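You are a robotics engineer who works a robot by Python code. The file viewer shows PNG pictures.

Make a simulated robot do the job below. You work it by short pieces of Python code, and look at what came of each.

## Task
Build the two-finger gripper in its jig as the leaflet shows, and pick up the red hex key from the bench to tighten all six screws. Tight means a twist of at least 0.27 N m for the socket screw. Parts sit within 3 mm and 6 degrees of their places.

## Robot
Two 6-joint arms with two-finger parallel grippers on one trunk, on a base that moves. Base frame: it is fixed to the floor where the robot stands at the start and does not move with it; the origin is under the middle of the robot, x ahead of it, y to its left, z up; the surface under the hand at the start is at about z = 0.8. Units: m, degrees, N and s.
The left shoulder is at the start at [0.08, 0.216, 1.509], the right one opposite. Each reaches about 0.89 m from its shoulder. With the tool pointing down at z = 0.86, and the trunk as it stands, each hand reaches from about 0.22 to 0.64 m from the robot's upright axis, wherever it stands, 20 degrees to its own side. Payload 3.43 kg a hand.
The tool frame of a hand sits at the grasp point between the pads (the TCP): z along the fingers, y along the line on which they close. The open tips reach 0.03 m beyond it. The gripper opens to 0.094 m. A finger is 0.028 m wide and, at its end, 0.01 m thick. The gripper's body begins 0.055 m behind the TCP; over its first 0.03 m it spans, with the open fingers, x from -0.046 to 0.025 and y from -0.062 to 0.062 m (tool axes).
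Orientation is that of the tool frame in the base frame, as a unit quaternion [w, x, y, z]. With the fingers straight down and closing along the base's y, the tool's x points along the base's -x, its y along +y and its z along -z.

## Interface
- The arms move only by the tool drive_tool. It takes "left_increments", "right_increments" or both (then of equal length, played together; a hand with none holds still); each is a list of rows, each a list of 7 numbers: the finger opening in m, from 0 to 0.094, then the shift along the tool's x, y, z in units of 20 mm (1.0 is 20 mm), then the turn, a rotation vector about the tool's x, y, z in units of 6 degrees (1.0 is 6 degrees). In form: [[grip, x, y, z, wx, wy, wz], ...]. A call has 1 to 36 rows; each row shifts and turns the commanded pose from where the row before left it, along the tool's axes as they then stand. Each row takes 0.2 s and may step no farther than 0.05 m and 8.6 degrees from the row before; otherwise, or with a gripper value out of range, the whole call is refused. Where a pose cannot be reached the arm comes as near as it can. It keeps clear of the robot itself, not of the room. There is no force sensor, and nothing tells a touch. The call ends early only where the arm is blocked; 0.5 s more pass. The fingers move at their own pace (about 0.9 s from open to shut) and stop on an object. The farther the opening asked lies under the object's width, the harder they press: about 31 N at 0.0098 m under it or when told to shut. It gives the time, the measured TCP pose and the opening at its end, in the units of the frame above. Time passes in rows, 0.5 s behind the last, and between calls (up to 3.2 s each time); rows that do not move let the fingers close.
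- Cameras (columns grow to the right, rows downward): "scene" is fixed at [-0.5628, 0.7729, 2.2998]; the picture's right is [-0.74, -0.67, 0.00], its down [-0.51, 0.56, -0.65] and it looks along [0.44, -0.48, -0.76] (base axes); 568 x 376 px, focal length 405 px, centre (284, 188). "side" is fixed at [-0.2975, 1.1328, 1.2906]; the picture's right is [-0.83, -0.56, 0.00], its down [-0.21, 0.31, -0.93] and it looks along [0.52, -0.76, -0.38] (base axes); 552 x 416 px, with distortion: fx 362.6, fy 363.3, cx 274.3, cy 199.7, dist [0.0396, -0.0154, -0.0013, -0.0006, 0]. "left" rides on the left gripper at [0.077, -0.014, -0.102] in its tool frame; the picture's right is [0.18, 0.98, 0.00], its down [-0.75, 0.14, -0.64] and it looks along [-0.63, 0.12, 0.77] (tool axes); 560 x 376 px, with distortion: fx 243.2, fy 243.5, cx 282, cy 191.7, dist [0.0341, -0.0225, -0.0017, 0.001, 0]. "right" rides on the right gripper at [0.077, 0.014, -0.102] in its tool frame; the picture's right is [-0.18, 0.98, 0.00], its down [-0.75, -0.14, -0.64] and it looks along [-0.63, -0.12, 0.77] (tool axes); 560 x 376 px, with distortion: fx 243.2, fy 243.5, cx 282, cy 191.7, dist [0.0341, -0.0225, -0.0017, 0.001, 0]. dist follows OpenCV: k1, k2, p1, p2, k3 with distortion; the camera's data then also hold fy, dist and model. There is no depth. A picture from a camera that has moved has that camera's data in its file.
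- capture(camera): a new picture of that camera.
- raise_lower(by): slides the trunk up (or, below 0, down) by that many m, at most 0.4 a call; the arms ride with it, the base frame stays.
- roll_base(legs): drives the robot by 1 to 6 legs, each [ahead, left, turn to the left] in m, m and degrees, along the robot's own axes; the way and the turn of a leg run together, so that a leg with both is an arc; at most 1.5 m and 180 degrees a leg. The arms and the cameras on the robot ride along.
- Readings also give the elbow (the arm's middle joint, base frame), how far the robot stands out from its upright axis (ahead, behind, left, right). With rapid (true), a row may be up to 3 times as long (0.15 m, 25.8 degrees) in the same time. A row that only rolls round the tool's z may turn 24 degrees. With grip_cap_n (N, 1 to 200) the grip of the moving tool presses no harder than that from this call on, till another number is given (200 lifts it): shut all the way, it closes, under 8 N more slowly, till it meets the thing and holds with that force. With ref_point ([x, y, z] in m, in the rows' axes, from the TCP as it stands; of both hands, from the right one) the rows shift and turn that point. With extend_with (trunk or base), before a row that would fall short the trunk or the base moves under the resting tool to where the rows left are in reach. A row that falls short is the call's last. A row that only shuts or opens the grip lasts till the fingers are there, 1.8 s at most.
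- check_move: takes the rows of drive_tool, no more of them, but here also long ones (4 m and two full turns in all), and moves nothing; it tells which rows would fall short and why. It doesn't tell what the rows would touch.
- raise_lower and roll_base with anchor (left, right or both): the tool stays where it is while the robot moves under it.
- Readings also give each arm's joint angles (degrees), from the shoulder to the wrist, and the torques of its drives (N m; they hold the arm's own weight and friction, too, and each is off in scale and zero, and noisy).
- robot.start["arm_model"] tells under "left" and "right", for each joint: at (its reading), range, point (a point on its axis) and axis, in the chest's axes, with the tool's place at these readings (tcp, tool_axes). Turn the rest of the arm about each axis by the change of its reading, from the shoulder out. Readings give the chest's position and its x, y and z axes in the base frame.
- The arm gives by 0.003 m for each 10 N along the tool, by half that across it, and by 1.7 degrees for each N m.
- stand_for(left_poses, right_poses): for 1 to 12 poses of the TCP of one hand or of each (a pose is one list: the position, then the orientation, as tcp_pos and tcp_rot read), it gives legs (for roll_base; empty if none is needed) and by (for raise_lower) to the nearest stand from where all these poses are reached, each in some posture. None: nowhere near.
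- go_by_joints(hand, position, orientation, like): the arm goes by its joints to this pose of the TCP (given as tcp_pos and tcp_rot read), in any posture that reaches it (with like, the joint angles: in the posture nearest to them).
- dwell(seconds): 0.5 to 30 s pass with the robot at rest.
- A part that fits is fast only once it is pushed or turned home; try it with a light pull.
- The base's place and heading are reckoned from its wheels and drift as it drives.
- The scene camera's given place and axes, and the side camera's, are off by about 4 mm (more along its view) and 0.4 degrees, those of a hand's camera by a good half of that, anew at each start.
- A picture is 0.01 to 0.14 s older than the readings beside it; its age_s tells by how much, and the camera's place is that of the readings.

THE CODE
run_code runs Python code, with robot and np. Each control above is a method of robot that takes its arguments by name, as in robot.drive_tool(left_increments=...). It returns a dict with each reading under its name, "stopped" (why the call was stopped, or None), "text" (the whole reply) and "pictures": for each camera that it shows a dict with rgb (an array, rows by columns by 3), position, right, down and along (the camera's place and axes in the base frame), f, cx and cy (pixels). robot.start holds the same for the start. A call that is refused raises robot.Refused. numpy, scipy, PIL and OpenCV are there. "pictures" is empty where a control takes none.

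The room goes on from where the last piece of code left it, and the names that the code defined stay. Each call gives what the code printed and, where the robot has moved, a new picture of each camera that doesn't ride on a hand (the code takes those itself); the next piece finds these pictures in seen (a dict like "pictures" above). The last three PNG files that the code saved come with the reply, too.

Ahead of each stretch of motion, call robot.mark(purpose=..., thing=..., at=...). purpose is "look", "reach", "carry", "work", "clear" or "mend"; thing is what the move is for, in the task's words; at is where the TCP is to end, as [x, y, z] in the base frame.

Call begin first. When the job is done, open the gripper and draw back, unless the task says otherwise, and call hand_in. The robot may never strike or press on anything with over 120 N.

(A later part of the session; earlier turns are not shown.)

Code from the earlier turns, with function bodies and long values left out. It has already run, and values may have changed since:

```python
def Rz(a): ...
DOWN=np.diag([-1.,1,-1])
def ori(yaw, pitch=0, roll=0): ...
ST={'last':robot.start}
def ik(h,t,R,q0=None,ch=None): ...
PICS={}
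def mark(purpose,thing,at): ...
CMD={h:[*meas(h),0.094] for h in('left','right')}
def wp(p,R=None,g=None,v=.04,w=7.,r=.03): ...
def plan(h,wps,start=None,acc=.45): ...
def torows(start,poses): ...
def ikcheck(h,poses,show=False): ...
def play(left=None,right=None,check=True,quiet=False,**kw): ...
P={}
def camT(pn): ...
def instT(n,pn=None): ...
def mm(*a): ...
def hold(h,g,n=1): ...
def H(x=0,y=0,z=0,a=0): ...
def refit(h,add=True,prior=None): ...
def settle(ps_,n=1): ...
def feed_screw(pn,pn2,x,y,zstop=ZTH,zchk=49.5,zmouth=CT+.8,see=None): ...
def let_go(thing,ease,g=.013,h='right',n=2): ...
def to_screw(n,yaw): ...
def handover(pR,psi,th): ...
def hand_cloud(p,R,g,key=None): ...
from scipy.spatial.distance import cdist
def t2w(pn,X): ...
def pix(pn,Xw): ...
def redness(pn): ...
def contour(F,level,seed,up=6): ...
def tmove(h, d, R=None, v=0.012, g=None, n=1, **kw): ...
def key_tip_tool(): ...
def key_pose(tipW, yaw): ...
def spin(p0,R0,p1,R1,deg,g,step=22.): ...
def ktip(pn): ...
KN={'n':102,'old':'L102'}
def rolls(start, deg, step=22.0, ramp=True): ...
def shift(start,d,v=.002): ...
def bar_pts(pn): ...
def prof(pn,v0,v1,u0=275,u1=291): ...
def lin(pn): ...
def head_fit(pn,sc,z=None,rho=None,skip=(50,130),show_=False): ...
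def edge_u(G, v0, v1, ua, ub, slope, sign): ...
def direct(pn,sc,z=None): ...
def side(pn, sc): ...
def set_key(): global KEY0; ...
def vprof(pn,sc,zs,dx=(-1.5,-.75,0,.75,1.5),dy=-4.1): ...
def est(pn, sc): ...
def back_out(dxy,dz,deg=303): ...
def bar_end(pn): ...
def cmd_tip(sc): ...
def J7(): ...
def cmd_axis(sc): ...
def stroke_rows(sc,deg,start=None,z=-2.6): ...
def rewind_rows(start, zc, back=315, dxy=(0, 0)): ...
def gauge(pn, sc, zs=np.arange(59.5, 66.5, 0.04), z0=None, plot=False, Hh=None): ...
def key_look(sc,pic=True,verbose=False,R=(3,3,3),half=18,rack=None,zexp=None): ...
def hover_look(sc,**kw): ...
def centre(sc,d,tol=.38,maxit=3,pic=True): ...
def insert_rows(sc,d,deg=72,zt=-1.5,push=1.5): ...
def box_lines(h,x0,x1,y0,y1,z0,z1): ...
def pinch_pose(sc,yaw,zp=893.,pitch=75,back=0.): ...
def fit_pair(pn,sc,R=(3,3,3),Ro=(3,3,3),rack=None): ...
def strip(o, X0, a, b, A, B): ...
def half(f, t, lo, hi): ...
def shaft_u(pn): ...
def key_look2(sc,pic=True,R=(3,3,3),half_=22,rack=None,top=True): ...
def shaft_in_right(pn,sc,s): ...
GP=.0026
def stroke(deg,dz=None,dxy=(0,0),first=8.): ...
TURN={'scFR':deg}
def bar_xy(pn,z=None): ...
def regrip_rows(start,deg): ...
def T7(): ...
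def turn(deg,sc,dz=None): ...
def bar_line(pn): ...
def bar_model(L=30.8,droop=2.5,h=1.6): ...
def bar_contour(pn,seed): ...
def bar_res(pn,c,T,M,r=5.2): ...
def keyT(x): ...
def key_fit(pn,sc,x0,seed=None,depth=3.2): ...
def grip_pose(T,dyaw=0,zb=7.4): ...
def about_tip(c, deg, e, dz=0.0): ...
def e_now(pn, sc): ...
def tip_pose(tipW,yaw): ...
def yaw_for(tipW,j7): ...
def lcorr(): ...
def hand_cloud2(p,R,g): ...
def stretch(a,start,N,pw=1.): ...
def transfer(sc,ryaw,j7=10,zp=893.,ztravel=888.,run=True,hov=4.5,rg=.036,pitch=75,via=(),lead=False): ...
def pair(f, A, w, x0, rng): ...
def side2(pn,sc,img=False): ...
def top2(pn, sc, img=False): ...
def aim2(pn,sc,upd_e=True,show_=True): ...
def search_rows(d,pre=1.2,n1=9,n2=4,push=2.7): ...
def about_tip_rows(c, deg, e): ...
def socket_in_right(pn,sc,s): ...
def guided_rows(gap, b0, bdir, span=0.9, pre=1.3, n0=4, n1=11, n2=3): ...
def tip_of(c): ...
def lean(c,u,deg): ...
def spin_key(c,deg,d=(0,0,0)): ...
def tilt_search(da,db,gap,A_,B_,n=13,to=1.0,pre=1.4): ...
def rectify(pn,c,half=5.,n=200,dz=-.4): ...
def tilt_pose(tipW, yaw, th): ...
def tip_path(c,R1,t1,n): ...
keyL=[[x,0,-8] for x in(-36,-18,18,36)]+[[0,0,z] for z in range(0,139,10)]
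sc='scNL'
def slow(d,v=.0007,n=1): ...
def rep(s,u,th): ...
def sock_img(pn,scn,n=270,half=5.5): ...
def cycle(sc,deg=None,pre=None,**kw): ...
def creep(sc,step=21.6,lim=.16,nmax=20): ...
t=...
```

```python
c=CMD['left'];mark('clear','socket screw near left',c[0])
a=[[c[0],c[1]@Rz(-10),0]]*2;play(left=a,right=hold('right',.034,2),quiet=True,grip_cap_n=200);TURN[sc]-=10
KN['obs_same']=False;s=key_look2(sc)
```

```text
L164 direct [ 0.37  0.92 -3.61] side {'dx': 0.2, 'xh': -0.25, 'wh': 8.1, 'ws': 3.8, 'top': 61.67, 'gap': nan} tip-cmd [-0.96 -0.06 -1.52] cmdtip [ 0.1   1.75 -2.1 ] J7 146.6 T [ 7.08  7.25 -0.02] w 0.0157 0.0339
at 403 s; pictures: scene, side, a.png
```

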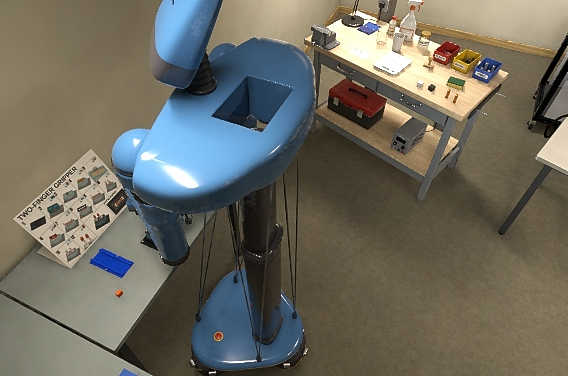

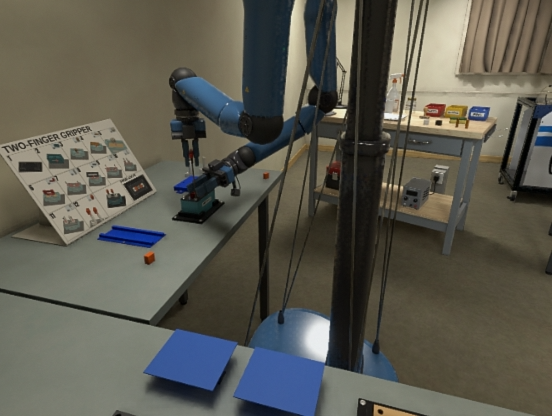

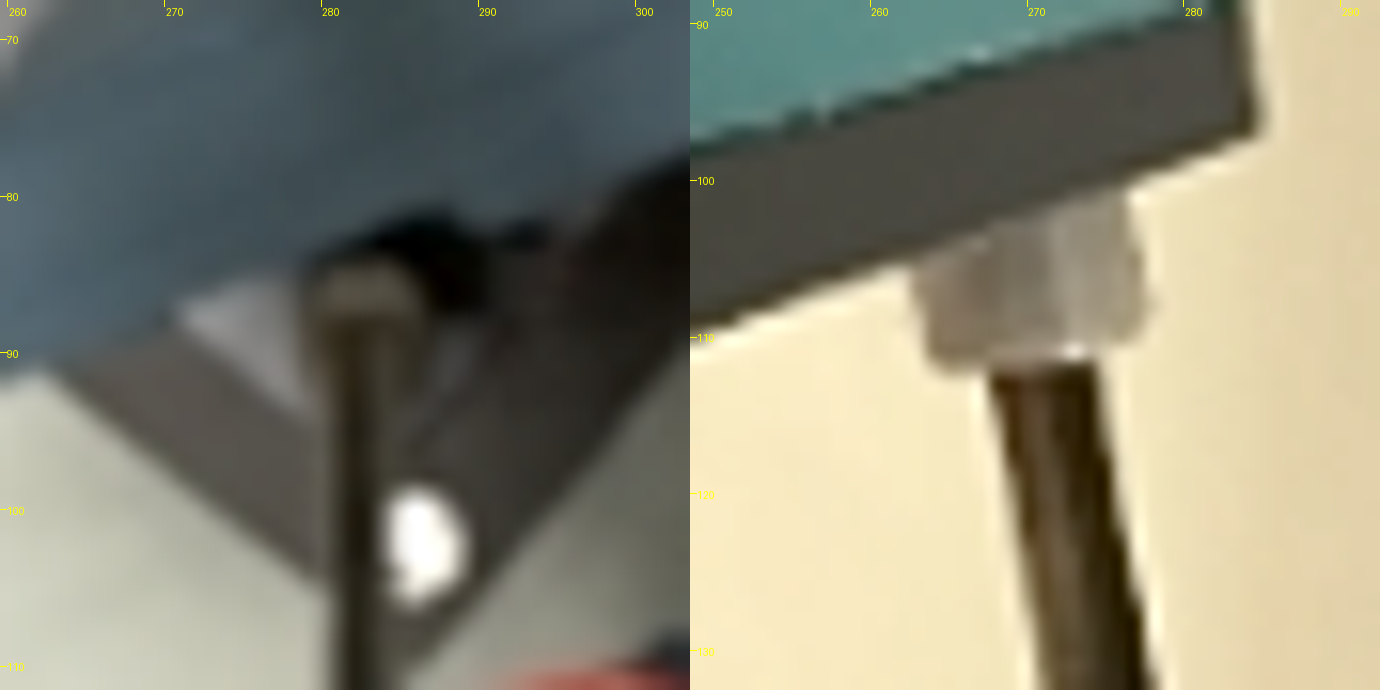

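```python
TIPT=np.array([0.,.2,-139.4]);set_key()
def transfer2(sc,ryaw,yaw,th=12,zp=893.,ztravel=884.,hov=3.5,along=-1.,rg=.034,pitch=75,via=(),rback=.03,ry=0.,off=(.5,.5,1.2)):
    S0=instT(sc)[0];q,u=tilt_pose(S0+[0,0,hov]+np.array(off),yaw,th);q[0]=q[0]+mm(u*along);c=CMD['left'];t0=tip_of(c);t1=tip_of(q)
    # the tip's path, with the turn spread over the travel
    ct=[mm(t0),c[1],c[2]]
    T=plan('left',[wp(mm(t0+[0,0,6]),v=.003,r=0),wp(mm(t0[0],t0[1],ztravel),v=.010,r=.005),wp(mm(t1[0],t1[1],ztravel),q[1],w=8.,r=.005,v=.014),wp(mm(t1),v=.003)],start=ct)
    b0=settle([[p-mm(R@DOWN@TIPT),R,g] for p,R,g in T])
    pp,Rp=pinch_pose(sc,ryaw,zp,pitch);pp=pp+Rp@mm(0,ry,0);c=CMD['right'];bk=lambda p,R:p-R[:,2]*rback+mm(0,0,4)
    a0=plan('right',[wp(bk(c[0],c[1]),g=rg,v=.015,r=.012),*via,wp(bk(pp,Rp),Rp,v=.025,r=.012),wp(pp,v=.008)]);best=None
    for wl,wr,ex in[(0,0,0),(0,2,0),(0,5,0),(0,8,0),(0,8,2),(0,10,3),(0,12,4),(0,0,-4),(2,0,-6),(4,0,-8),(6,0,-10),(2,0,0),(4,0,0)]:
        b=hold('left',0,wl)+b0;N=max(len(a0),len(b)-1-wr+ex);a=settle(hold('right',rg,wr)+stretch(a0,c,N))
        D=[int(cdist(hand_cloud2(*a[min(i,len(a)-1)]),hand_cloud(*b[min(i,len(b)-1)],keyL)).min()) for i in range(max(len(a),len(b)))]
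        if best is None or min(D)>min(best[2]):best=(b,a,D)
        if min(D)>=12:break
    b,a,D=best;print(len(b),len(a),D,ikcheck('left',b),ikcheck('right',a));return b,a,u
b,a,u=transfer2('scFL',105,82)
print(np.abs(np.array(torows(CMD['left'],b))[:,1:]).max(0));print(ik('left',b[-1][0],b[-1][1],[-30,10,0,100,0,-105,90])[0].round(0))
```

```text
13 14 [16, 19, 21, 18, 17, 17, 17, 17, 16, 15, 16, 15, 15, 15] 1.4108424678753107e-11 4.886789777036516e-12
[0.4166 0.3092 0.3359 0.1251 0.3943 1.19  ]
[ -36.    8.    0.   99.  -11. -112.  114.]
at 403 s; pictures: none, as the robot has not moved
```

```python
sc='scFL';mark('carry','red hex key',b[-1][0]);play(left=b,right=a,quiet=True,grip_cap_n=200);refit('left');refit('right');KN['obs_same']=False
s=key_look2(sc,R=(4,4,4));rep(s,u,12);print(s['a'],socket_in_right('L%d'%KN['n'],sc,s))
```

```text
L165 direct [-0.22 -1.15  3.56] side {'dx': -0.44, 'xh': 0.2, 'wh': 7.8, 'ws': 4.3, 'top': 64.62, 'gap': 4.33} tip-cmd [-0.94 -0.78 -1.34] cmdtip [0.69 1.46 4.9 ] J7 114.3 T [10.61  7.61  0.01] w 0.0157 0.0339
along -0.63 lat(fit) -0.35 lat(side) -0.38 z 3.56
[0.9875 0.1575 0.    ] [ 4.0556  1.688  22.8119]
at 406 s; pictures: scene, side, a.png
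```

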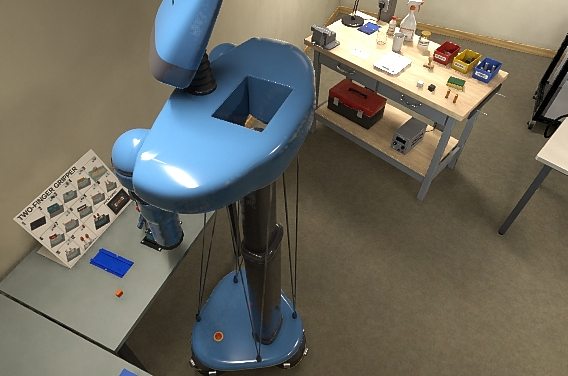

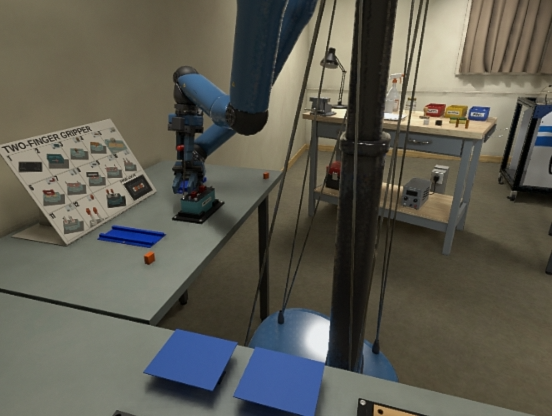

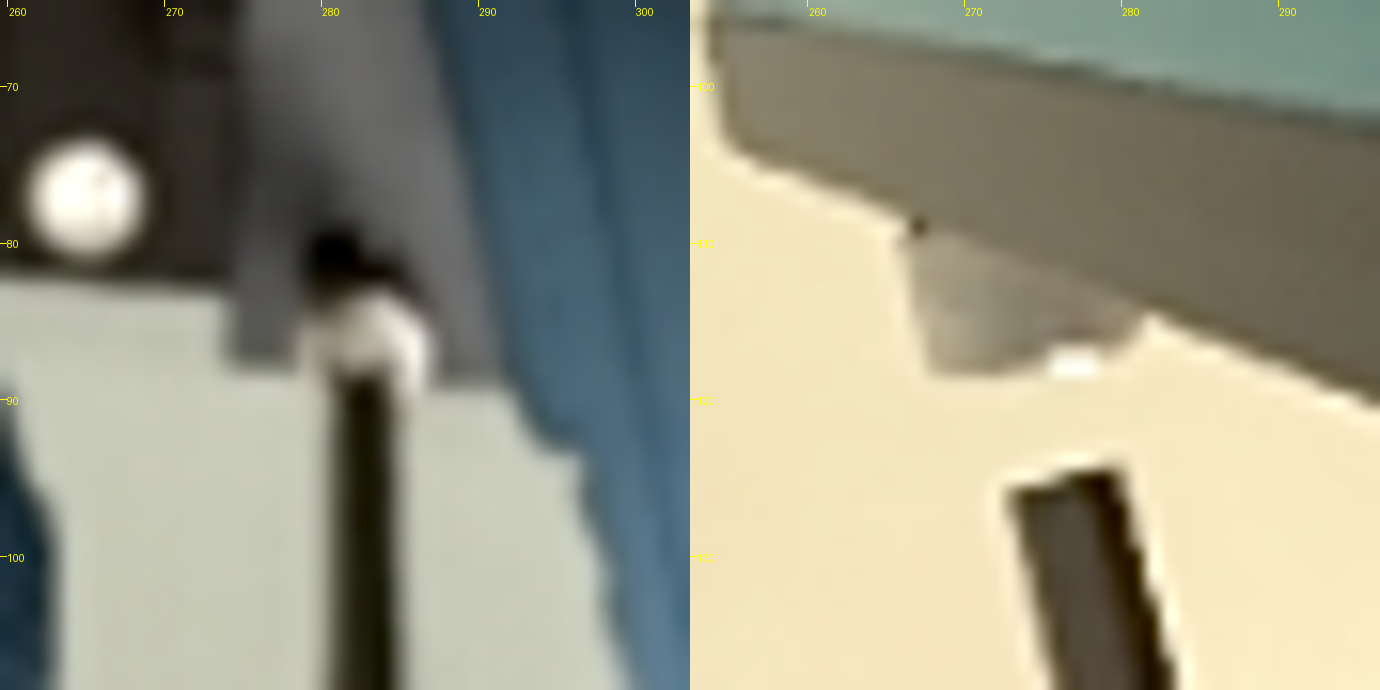

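```python
def tip_prof(pn):
    G=PICS[pn]['rgb'].astype(float).mean(2);uv=pix(pn,t2w(pn,TIPT))[0]
    xs=np.arange(276,289);row=G[95:104,276:289].mean(0);bg=max(row[0],row[-1]);return uv,G[80:95,279:286]
for pn in['L151','L165']:
    uv,g=tip_prof(pn);print(pn,uv.round(2));print(np.c_[np.arange(80,95),g.round(0)].astype(int))
    for T_ in([1.2,-.1,-139.3],[0,.2,-138.7]):
        print(T_,[pix(pn,t2w(pn,np.array(T_)+[x,0,0]))[0].round(2) for x in(0,-2.31,-1.7)])
    X=instT('scNL' if pn=='L151' else 'scFL')[0].copy();X[2]=H(0,0,64.62)[0][2];uu=(camT(pn)[0]-X)*[1,1,0];uu/=np.linalg.norm(uu);print('head',pix(pn,X)[0].round(2),pix(pn,X+uu*4.1)[0].round(2))
```

```text
L151 [282.5   90.05]
[[ 80  39  40  44  49  55  60  62]
 [ 81  39  37  39  48  51  56  60]
 [ 82  34  26  33  54  47  49  56]
 [ 83  25  19  38  63  44  44  55]
 [ 84  27  36  50  62  52  50  57]
 [ 85  37  49  57  61  62  66  66]
 [ 86  52  67  75  80  82  78  75]
 [ 87  87 102 109 118 119 112  98]
 [ 88 127 115 112 103 115 150 138]
 [ 89 147 122 108  82  95 145 148]
 [ 90 132  88  59  41  65 114 137]
 [ 91 125  68  22  19  52  94 130]
 [ 92 142  85  28  20  50  87 133]
 [ 93 154 100  37  21  49  87 138]
 [ 94 154  98  34  19  48  88 140]]
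[1.2, -0.1, -139.3] [array([281.95,  91.32]), array([282.41,  88.81]), array([282.28,  89.48])]
[0, 0.2, -138.7] [array([282.5 ,  90.29]), array([282.96,  87.77]), array([282.84,  88.44])]
head [281.39  89.41] [281.71  85.29]
L165 [282.5   90.05]
[[ 80  43  28  20  31  56  66  70]
 [ 81  39  21  19  27  39  45  55]
 [ 82  42  30  29  29  29  32  42]
 [ 83  52  40  41  52  67  75  54]
 [ 84  65  56  67  94 123 145 114]
 [ 85  89  86  92 112 136 166 173]
 [ 86 115 114 111 124 138 154 184]
 [ 87 124 113 109 126 132 134 164]
 [ 88 133 111  83  94  89  94 139]
 [ 89 151 123  68  48  41  69 135]
 [ 90 156 135  76  36  30  56 117]
 [ 91 156 134  77  38  32  50 104]
 [ 92 156 130  73  38  33  49 106]
 [ 93 155 128  71  39  33  50 109]
 [ 94 157 128  72  40  33  48 108]]
[1.2, -0.1, -139.3] [array([281.95,  91.32]), array([282.41,  88.81]), array([282.28,  89.48])]
[0, 0.2, -138.7] [array([282.5 ,  90.29]), array([282.96,  87.77]), array([282.84,  88.44])]
head [282.43  87.35] [282.77  83.16]
at 406 s; pictures: none, as the robot has not moved
```

```python
TIPT=np.array([-.2,.2,-138.7]);set_key();w_=np.array([-u[1],u[0],0])
def head_edge(pn,sc,side):
    o=pn+'o';c=instT(sc)[0];v=(c-camT(o)[0])*[1,1,0];v/=np.linalg.norm(v);a=np.array([v[1],-v[0],0])
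    A=np.arange(-10,10.01,.05);B=np.arange(-2.4,-.8,.05);S=strip(o,c,a,np.array([0,0,1.]),A,B).mean(0)
    x,g=half(S,A,*( (3,5.2) if side>0 else (-5.2,-3)));return x-side*4.07
def rep(s,u,th,side=0):
    pn='L%d'%KN['n'];w=np.array([-u[1],u[0],0]);dd=t2w(pn,TIPT)-instT(sc)[0];dx=s['dx']
    if side:dx+=s['xh']-head_edge(pn,sc,side)
    ax=dx-4.25*np.tan(np.radians(th))*(u@s['a']);lw=(ax-(dd@u)*(u@s['a']))/(w@s['a'])
    print('along %.2f lat(fit) %.2f lat(side) %.2f z %.2f dx %.2f'%(dd@u,dd@w,lw,dd[2],dx));return dd@u,lw,dd[2]
rep(s,u,12,1)
def rshift(dy,n):
    cr=CMD['right'];return [[cr[0]+cr[1]@mm(0,dy*min(1,(i+1)/4),0),cr[1],cr[2]] for i in range(n)]
mark('work','socket screw far left',CMD['left'][0]+mm(0,0,-7))
a=slow(u*-.5+[0,0,-3.4]);play(left=a,right=rshift(1.3,len(a)),quiet=True);KN['obs_same']=False;s=key_look2(sc);rep(s,u,12,1);print(socket_in_right('L%d'%KN['n'],sc,s))
```

```text
along -0.29 lat(fit) -0.35 lat(side) -0.04 z 4.20 dx -0.22
L166 direct [-0.1  -0.84  0.91] side {'dx': 0.4, 'xh': -0.45, 'wh': 8.5, 'ws': 4.3, 'top': 64.7, 'gap': 1.11} tip-cmd [-0.76 -0.45 -1.16] cmdtip [0.78 1.65 2.08] J7 114.3 T [10.46  7.5   0.  ] w 0.0157 0.0339
along -1.19 lat(fit) -0.14 lat(side) 0.10 z 0.91 dx 0.18
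[ 4.1303  0.8094 22.523 ]
at 408 s; pictures: scene, side, a.png
```

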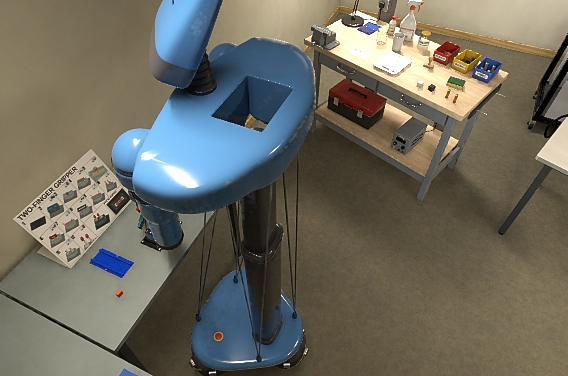

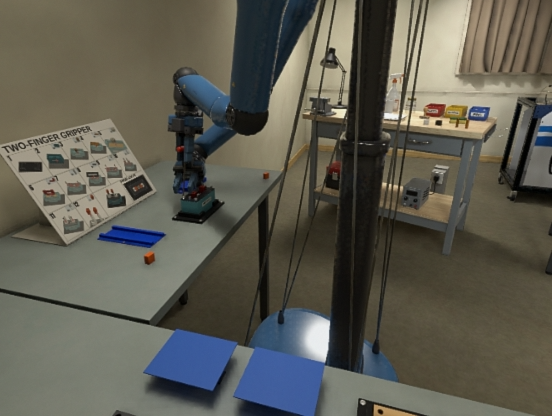

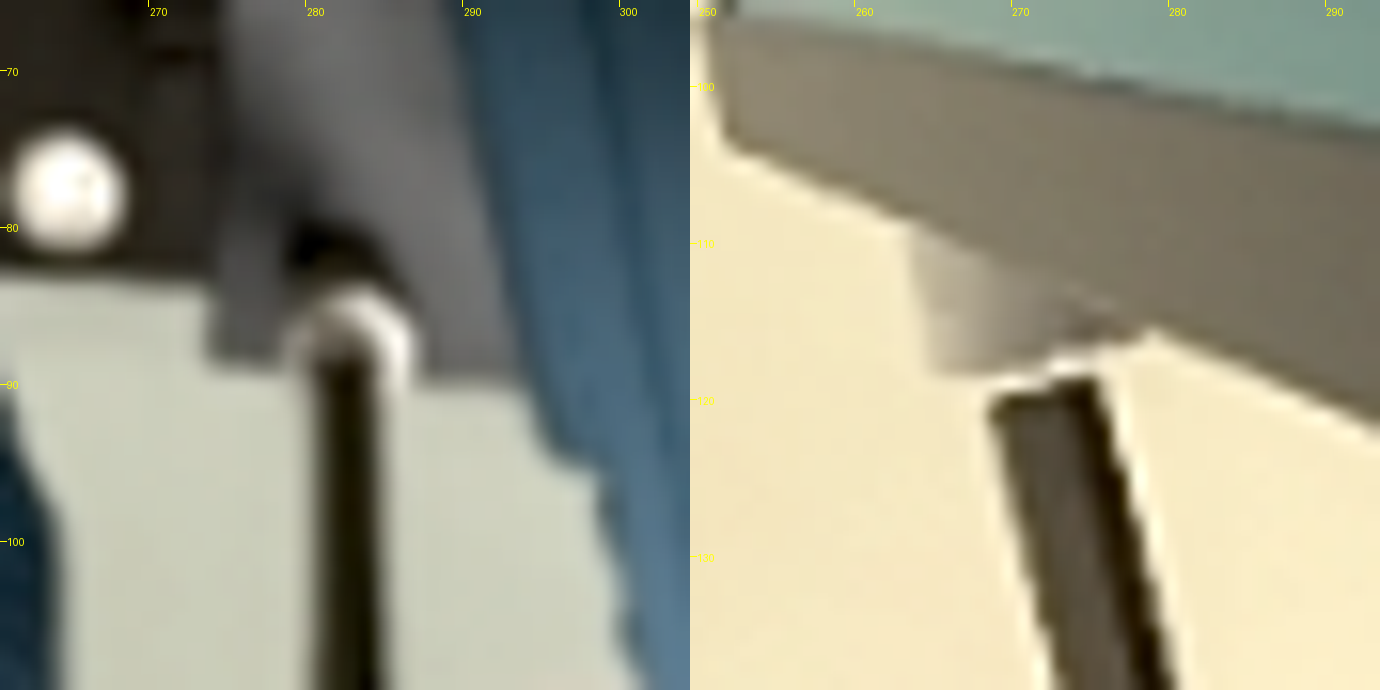

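```python
def press_in(al,lat,z,u):
    w=np.array([-u[1],u[0],0]);c=CMD['left'];d0=u*(-.65-al)-w*lat+[0,0,-z-.5]
    a=plan('left',[wp(c[0]+mm(d0),v=.0006,r=0),wp(c[0]+mm(d0+u*1.4+[0,0,-.6]),v=.0005,r=0),wp(c[0]+mm(d0+u*1.5+[0,0,-1.8]),v=.0006)]);return settle(a)
play(left=press_in(-1.19,.1,1.2,u),quiet=True);s=key_look2(sc);rep(s,u,12,1)
```

```text
L167 direct [-0.15 -0.1  -0.78] side {'dx': 0.09, 'xh': -0.25, 'wh': 8.3, 'ws': 4.3, 'top': 64.76, 'gap': nan} tip-cmd [-0.6   0.69  0.7 ] cmdtip [ 0.24 -0.06 -1.48] J7 114.7 T [10.02  5.65 -0.07] w 0.0157 0.0339
along -0.57 lat(fit) -0.44 lat(side) 0.15 z -0.78 dx 0.05
at 410 s; pictures: scene, side, a.png
```

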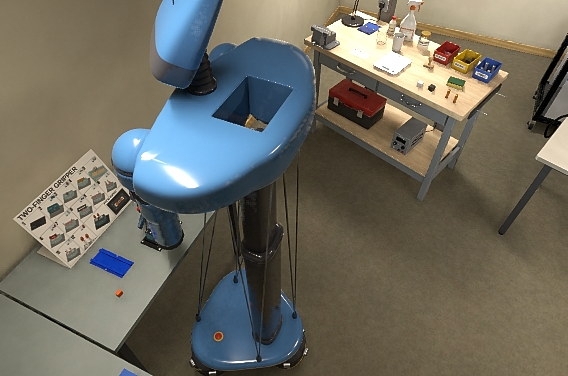

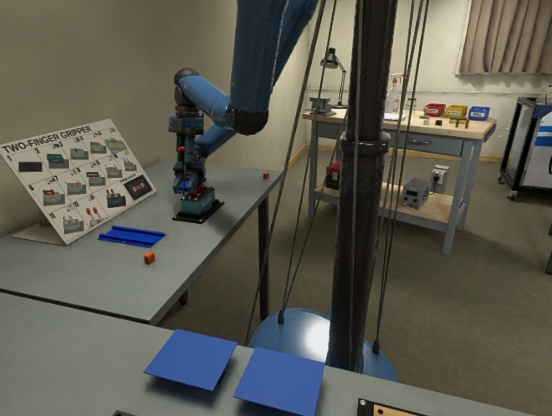

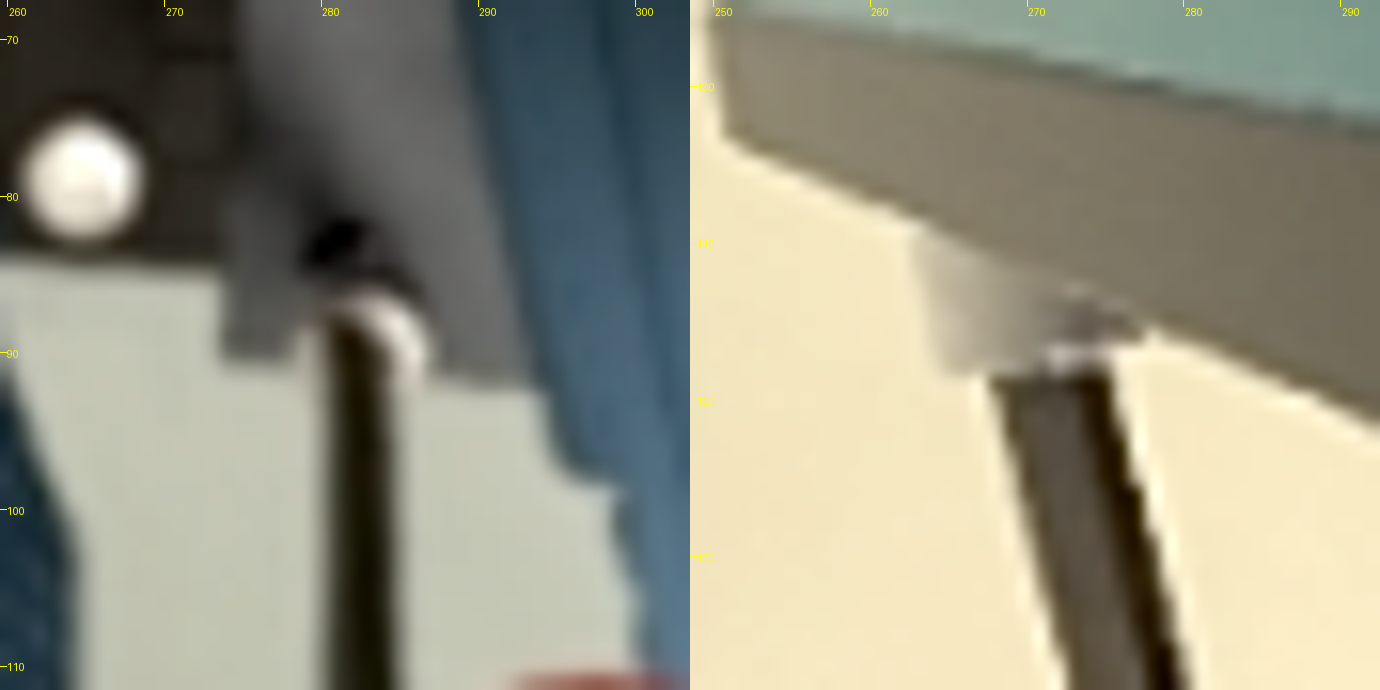

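```python
def right_up(yaw,u,dz=-1.5,spin=2):
    c=CMD['left'];a=tip_path(c,ori(yaw),tip_of(c)+[0,0,dz],6)
    for i in range(spin):a.append(spin_key(a[-1],7,u*-.3))
    return settle(a)
play(left=right_up(82,u),quiet=True);s=key_look2(sc);rep(s,u,0,1)
```

```text
L168 direct [-1.29 -2.83 -3.68] side {'dx': 0.45, 'xh': -0.45, 'wh': 8.5, 'ws': 4.4, 'top': 64.7, 'gap': nan} tip-cmd [-1.12 -1.82 -0.76] cmdtip [ 0.34  0.54 -2.93] J7 94.5 T [ 8.    6.83 -0.04] w 0.0157 0.0339
along 1.37 lat(fit) -0.58 lat(side) 0.59 z -3.68 dx 0.18
at 412 s; pictures: scene, side, a.png
```

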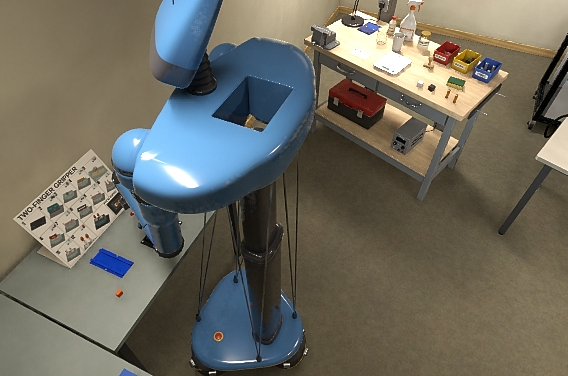

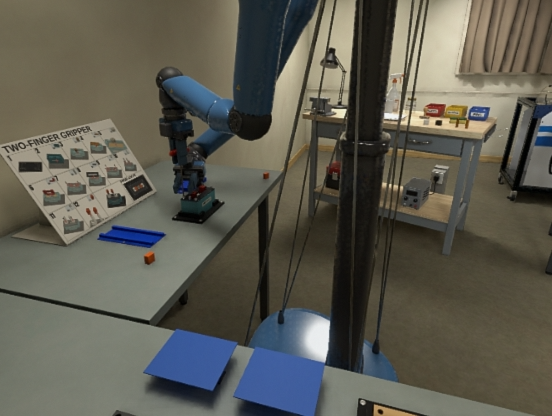

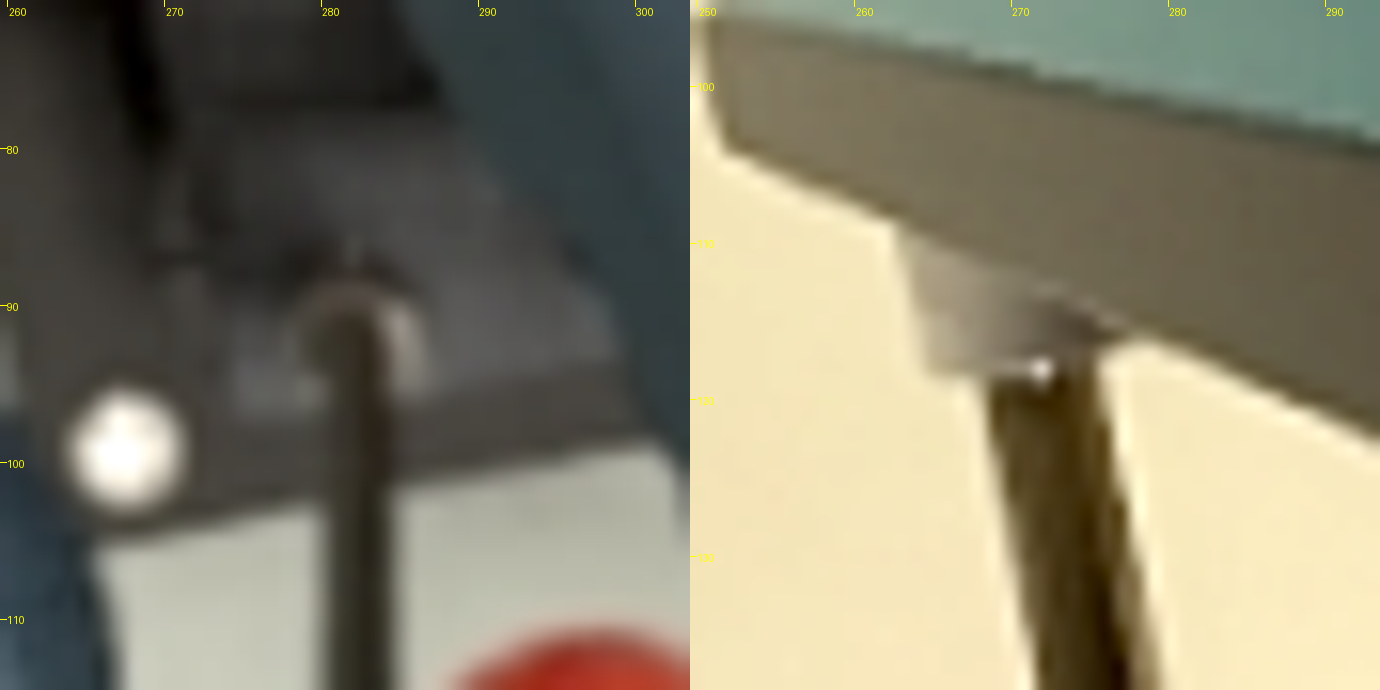

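```python
TURN[sc]=0;deg=J7()+170.5;a=stroke(deg,dz=-.2,dxy=(.7,1.0));b=[[p,R,GP] for p,R,g in rshift(.5,len(a))]
play(left=a,right=b,quiet=True);TURN[sc]+=deg;KN['obs_same']=False;s=key_look2(sc,pic=False);print(TURN[sc])
cycle(sc,pre=(0,0,.4));s=key_look2(sc);print(TURN[sc])
```

```text
L169 direct [ 1.98  0.2  -3.78] side {'dx': 0.39, 'xh': 0.05, 'wh': 8.1, 'ws': 4.0, 'top': 64.35, 'gap': nan} tip-cmd [-0.23 -0.36 -0.98] cmdtip [ 2.21  0.55 -2.8 ] J7 -171.0 T [ 9.1   6.89 -0.03] w 0.0157 0.0041
265.0
regrip w 0.0157 T7 -0.04 J7 170.9
(625, -170.7, 0.03, 0.0157, np.float64(-0.23))
L170 direct [ 0.77 -0.97 -5.15] side {'dx': 0.1, 'xh': 0.05, 'wh': 7.9, 'ws': 3.9, 'top': 65.23, 'gap': nan} tip-cmd [-1.31 -1.1  -1.07] cmdtip [ 2.08  0.12 -4.08] J7 -170.7 T [9.22 7.15 0.03] w 0.0157 0.0039
624.9
at 424 s; pictures: scene, side, a.png
```

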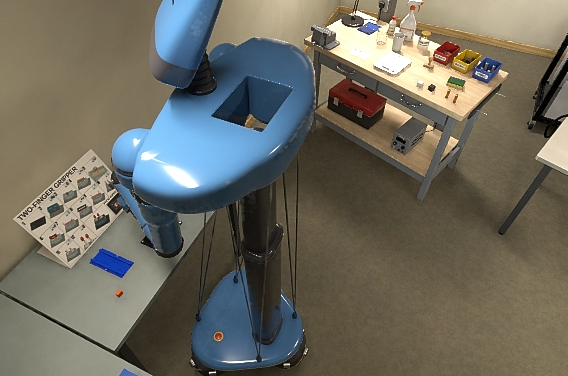

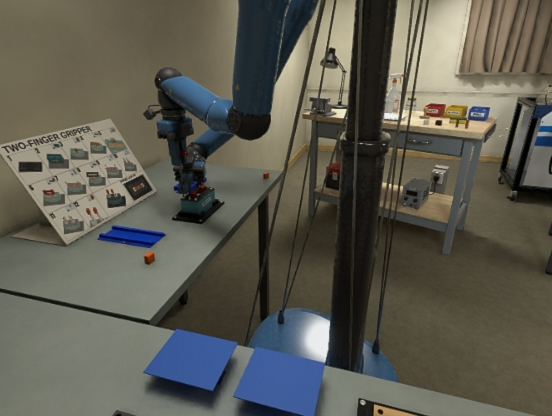

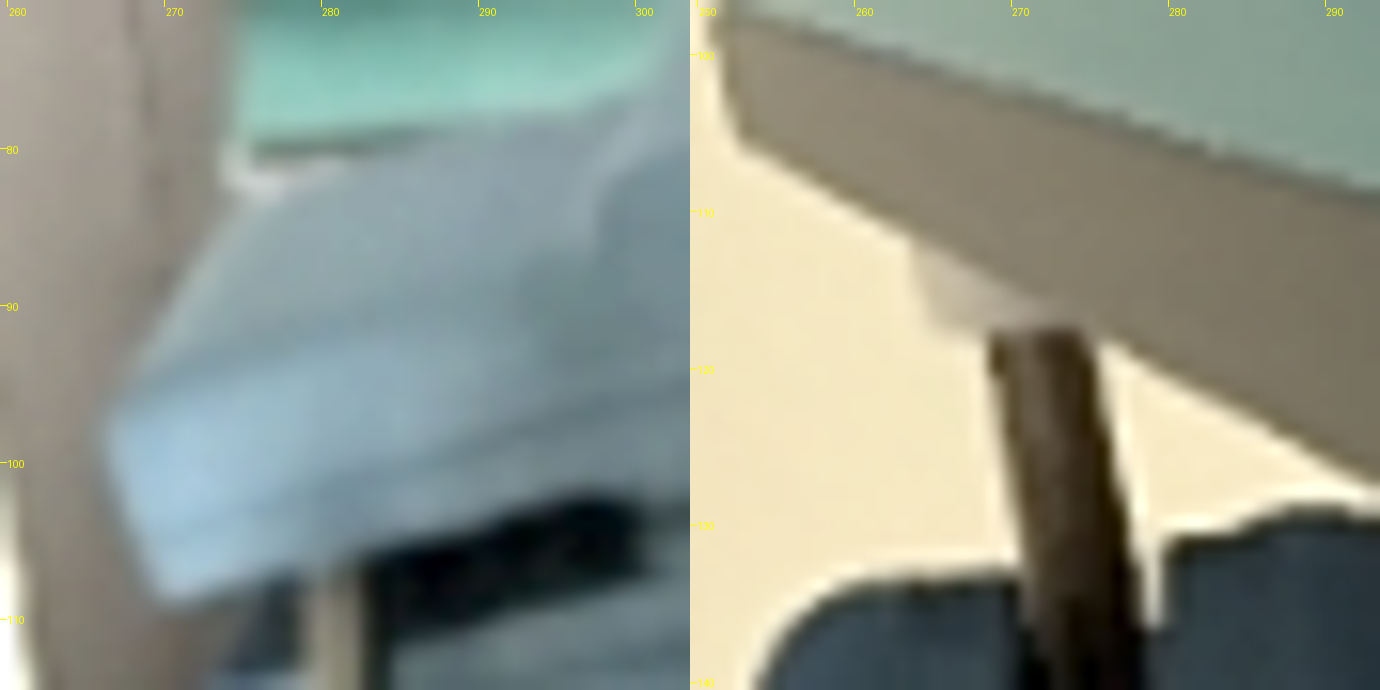

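```python
def top3(pn,sc,z0):
    o=pn+'o';c=instT(sc)[0].copy();c[2]=H(0,0,z0)[0][2];v=(c-camT(o)[0])*[1,1,0];D=np.linalg.norm(v);v/=D;a=np.array([v[1],-v[0],0])
    A=np.arange(-.2,1.6,.05);B=np.arange(-3,3,.05);S=strip(o,c,a,np.array([0,0,1.]),A,B).mean(1);z,g=half(S,B,-1,2);return round(z0+z-abs((c[2]-camT(o)[0][2])/D)*3.8,2),round(g)
print([top3(p,sc,z) for p,z in(('L168',64.7),('L169',64.1),('L170',63.4))],[top3(p,'scNL',z) for p,z in(('L157',64.6),('L160',62.4),('L163',61.6))])
P[sc+'.z']=63.35
cycle(sc,pre=(-.3,.3,0));P[sc+'.z']=62.55;s=key_look2(sc,top=False);print(TURN[sc],top3('L%d'%KN['n'],sc,62.55))
```

```text
[(np.float64(65.06), 182), (np.float64(64.3), 98), (np.float64(63.63), 121)] [(np.float64(64.75), 72), (np.float64(62.72), 240), (np.float64(61.97), 268)]
regrip w 0.0157 T7 -0.05 J7 170.5
(985, -170.7, -0.09, 0.0157, np.float64(-0.15))
L171 direct [ 1.26  0.35 -3.71] side {'dx': 0.1, 'xh': 0.05, 'wh': 8.1, 'ws': 3.9, 'top': 62.73, 'gap': nan} tip-cmd [-0.61 -0.45 -1.58] cmdtip [ 1.88  0.79 -2.12] J7 -170.7 T [ 9.57  6.99 -0.09] w 0.0157 0.004
984.7 (np.float64(63.05), 126)
at 434 s; pictures: scene, side, a.png
```

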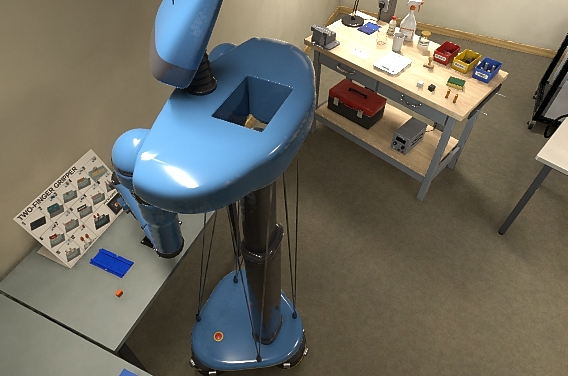

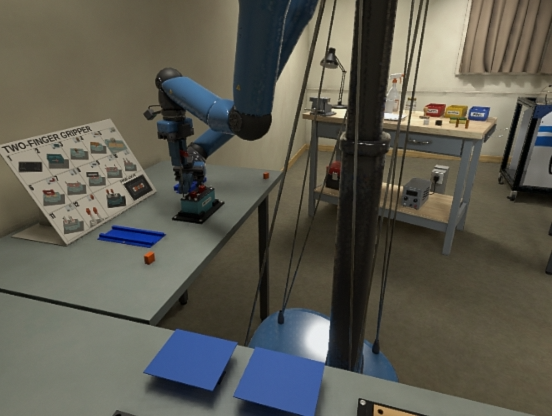

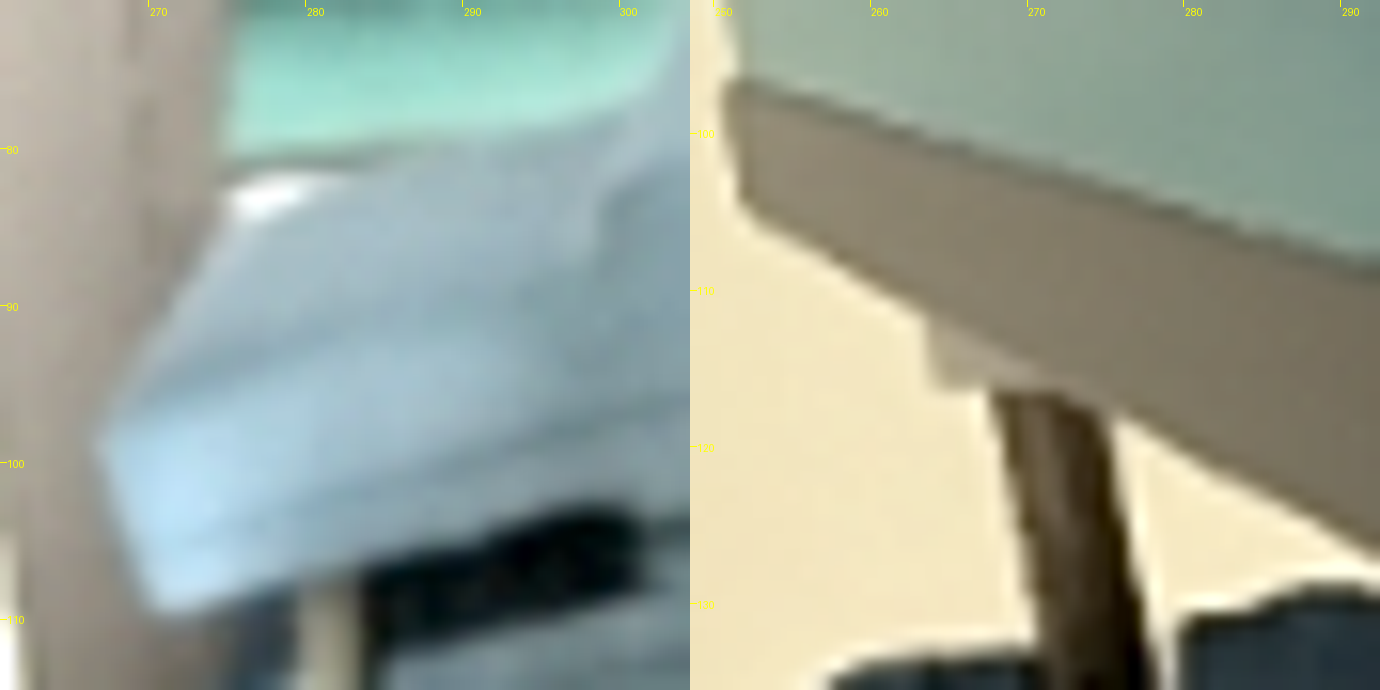

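```python
cycle(sc,deg=298,grip_cap_n=24);ok=-T7()>.16 or creep(sc)
if not ok:
    cycle(sc,deg=0,pre=(0,0,-.3));ok=-T7()>.16 or creep(sc,nmax=12)
P[sc+'.z']=61.6;print(ok);s=key_look2(sc,top=False)
```

```text
regrip w 0.0157 T7 -0.01 J7 171.1
(1302, -127.0, 0.0, 0.0161, np.float64(-0.57))
(1323, -148.8, -0.04, 0.0161, np.float64(-0.36))
(1345, -170.1, 0.0, 0.0161, np.float64(-0.49))
regrip w 0.016 T7 0.03 J7 170.4
(1386, 148.5, -0.01, 0.016, np.float64(-0.27))
(1407, 126.9, -0.01, 0.016, np.float64(-0.26))
(1429, 105.8, -0.46, 0.016, np.float64(-0.74))
True
L172 direct [ 0.38 -1.71 -2.99] side {'dx': 0.64, 'xh': -0.5, 'wh': 8.5, 'ws': 4.2, 'top': 61.37, 'gap': nan} tip-cmd [-0.8  -1.24 -0.88] cmdtip [ 1.77  0.92 -2.11] J7 105.8 T [ 9.01  7.3  -0.46] w 0.016 0.0044
at 458 s; pictures: scene, side, a.png
```

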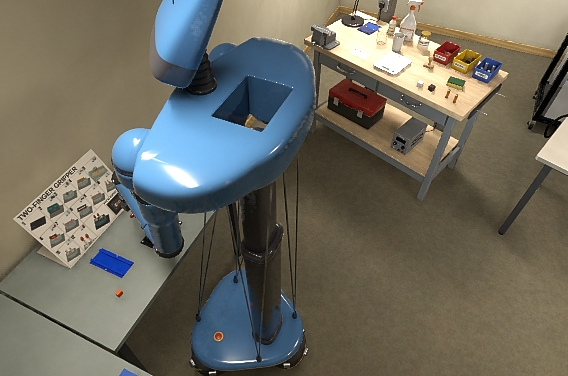

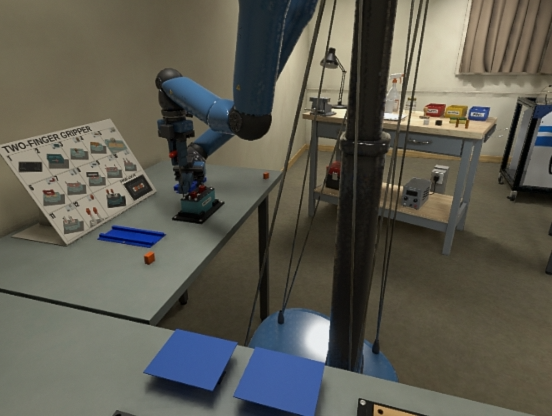

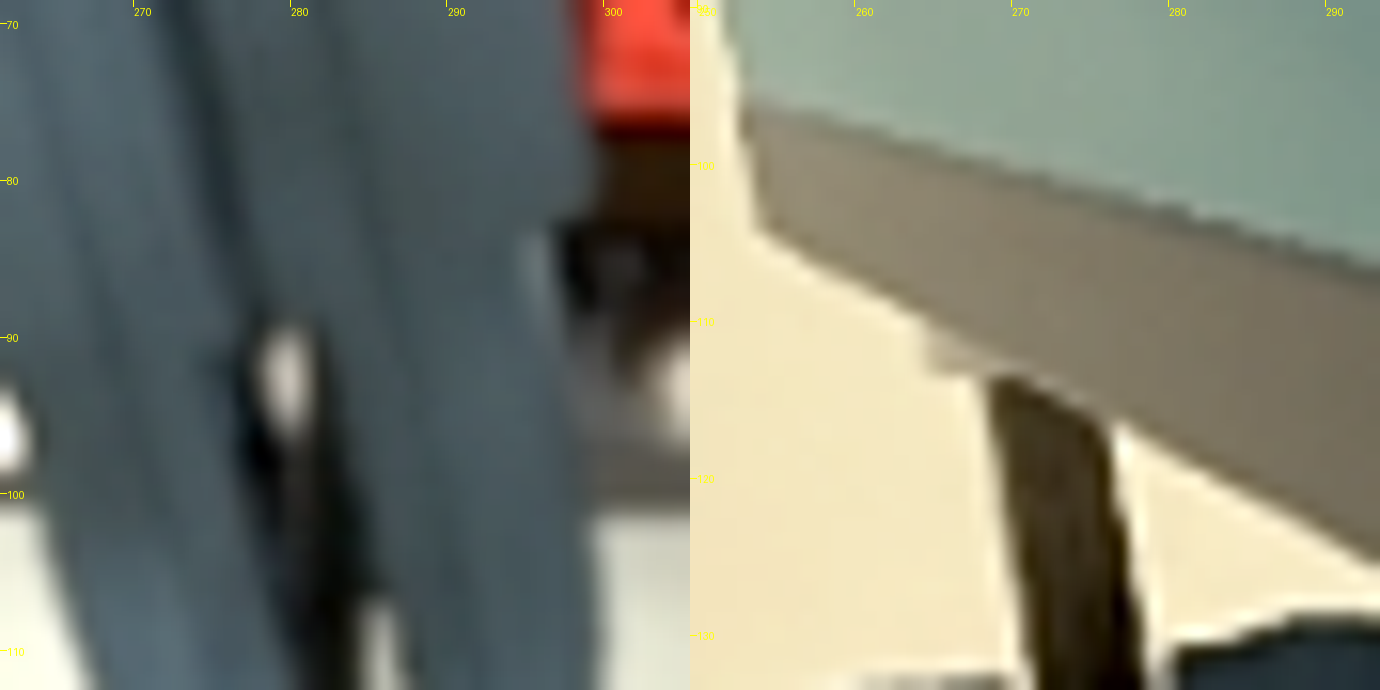

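```python
def release(sc,back=8):
    c=CMD['left'];mark('clear','socket screw',c[0]);a=[[c[0],c[1]@Rz(-back),0]]*2;play(left=a,right=hold('right',.034,2),quiet=True,grip_cap_n=200);TURN[sc]-=back
    KN['obs_same']=False;return key_look2(sc,top=False)
t=turn(4,sc)
s=release(sc)
pp,Rp=pinch_pose('scNR',80);T=(pp*1e3,Rp);cpos=T[0]+Rp@[77,14,-102];print(instT('scNR')[0]-cpos,cpos)
b,a,u=transfer2('scNR',80,52+60)
```

```text
(1433, 102.0, -0.56, 0.0161, np.float64(-1.17))
L173 direct [ 0.51 -0.65 -3.11] side {'dx': -0.02, 'xh': 0.25, 'wh': 7.9, 'ws': 4.1, 'top': 61.74, 'gap': nan} tip-cmd [-1.19 -0.27 -1.02] cmdtip [ 1.7   0.68 -2.09] J7 109.4 T [10.27  7.07 -0.01] w 0.016 0.0343
[ 38.0346 135.0821  17.0626] [ 332.2944 -185.5753  854.8398]
left ik worst 3.8 qmin [ -47.    3.    0.   86.   -5. -115.  109.] qmax [ -26.   18.    0.  106.    0. -108.  157.]
16 16 [14, 15, 19, 24, 26, 28, 30, 34, 36, 36, 22, 14, 14, 13, 13, 13] 3.843774583097119 1.0220683631324815e-11
at 460 s; pictures: scene, side, a.png
```

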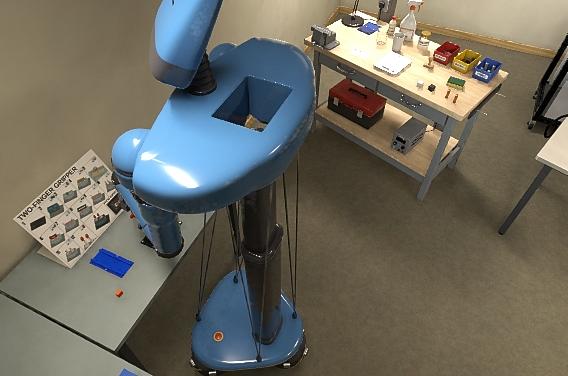

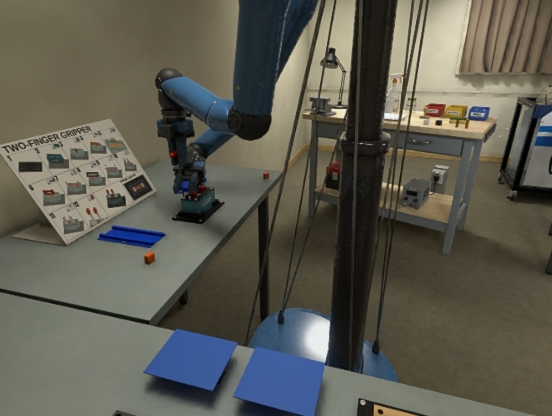

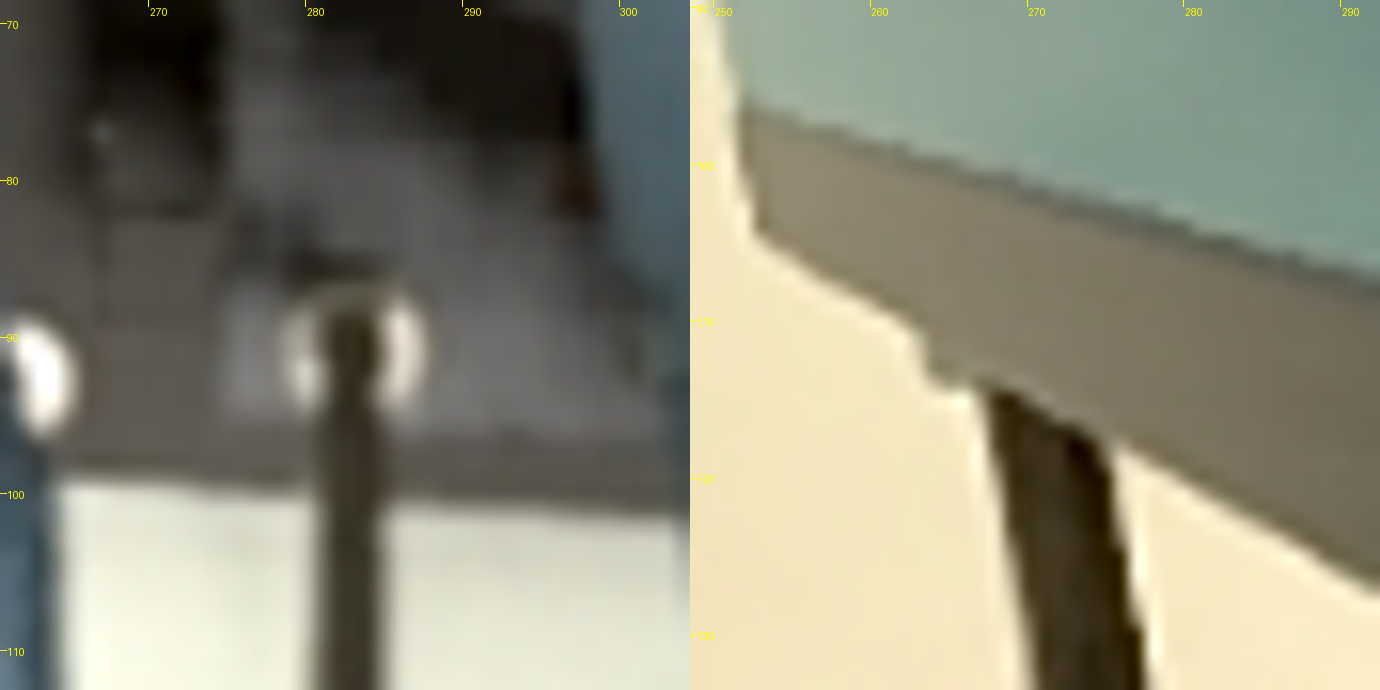

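```python
TIPT=np.array([-.2,.55,-138.7]);set_key()
for ry in(60,66,72):
    b,a,u=transfer2('scNR',ry,52);print(ry,ik('right',a[-1][0],a[-1][1],ST['last']['right_joint angles'])[0].round(0),ik('left',b[-1][0],b[-1][1],ST['last']['left_joint angles'])[0].round(0))
b,a,u=transfer2('scNR',62,52)
Hh=instT('house');print(np.array([Hh[1].T@(x[0]*1e3+x[1]@[77,14,-102]-Hh[0]) for x in a]).round(0).tolist())
print(np.array([Hh[1].T@(tip_of(x)-Hh[0]) for x in b]).round(0).tolist())
```

```text
16 16 [14, 16, 22, 26, 26, 27, 29, 31, 34, 33, 24, 17, 16, 16, 17, 17] 1.5463425801456682e-11 3.149250786921657e-12
60 [  10.  -18.    0.   77.   87.  -65. -118.] [ -53.    9.    0.   98.  -12. -109.  101.]
16 16 [14, 16, 21, 25, 26, 28, 30, 33, 37, 35, 25, 17, 16, 16, 16, 16] 1.5463425801456682e-11 6.01469275886924e-12
66 [  12.  -14.    0.   74.   83.  -72. -117.] [ -53.    9.    0.   98.  -12. -109.  101.]
16 16 [14, 15, 20, 25, 25, 28, 31, 35, 38, 37, 25, 17, 16, 15, 15, 15] 1.5463425801456682e-11 8.19785407507829e-13
72 [  13.  -11.    0.   72.   80.  -78. -118.] [ -53.    9.    0.   98.  -12. -109.  101.]
16 16 [14, 16, 22, 26, 26, 27, 29, 32, 35, 34, 25, 17, 16, 16, 16, 16] 1.5463425801456682e-11 3.3341715385125424e-12
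[[44.0, -93.0, 51.0], [46.0, -104.0, 55.0], [42.0, -116.0, 58.0], [28.0, -128.0, 59.0], [7.0, -141.0, 60.0], [-16.0, -154.0, 60.0], [-39.0, -165.0, 60.0], [-61.0, -175.0, 60.0], [-83.0, -184.0, 60.0], [-100.0, -190.0, 59.0], [-108.0, -189.0, 57.0], [-108.0, -185.0, 55.0], [-105.0, -179.0, 52.0], [-102.0, -174.0, 50.0], [-100.0, -169.0, 48.0], [-100.0, -169.0, 48.0]]
[[22.0, 54.0, 62.0], [22.0, 54.0, 65.0], [22.0, 54.0, 72.0], [20.0, 48.0, 77.0], [15.0, 36.0, 77.0], [10.0, 24.0, 77.0], [5.0, 11.0, 77.0], [0.0, -1.0, 77.0], [-5.0, -13.0, 77.0], [-10.0, -26.0, 77.0], [-14.0, -38.0, 77.0], [-19.0, -49.0, 77.0], [-20.0, -52.0, 75.0], [-20.0, -52.0, 72.0], [-20.0, -52.0, 70.0], [-20.0, -52.0, 70.0]]
at 460 s; pictures: none, as the robot has not moved
```

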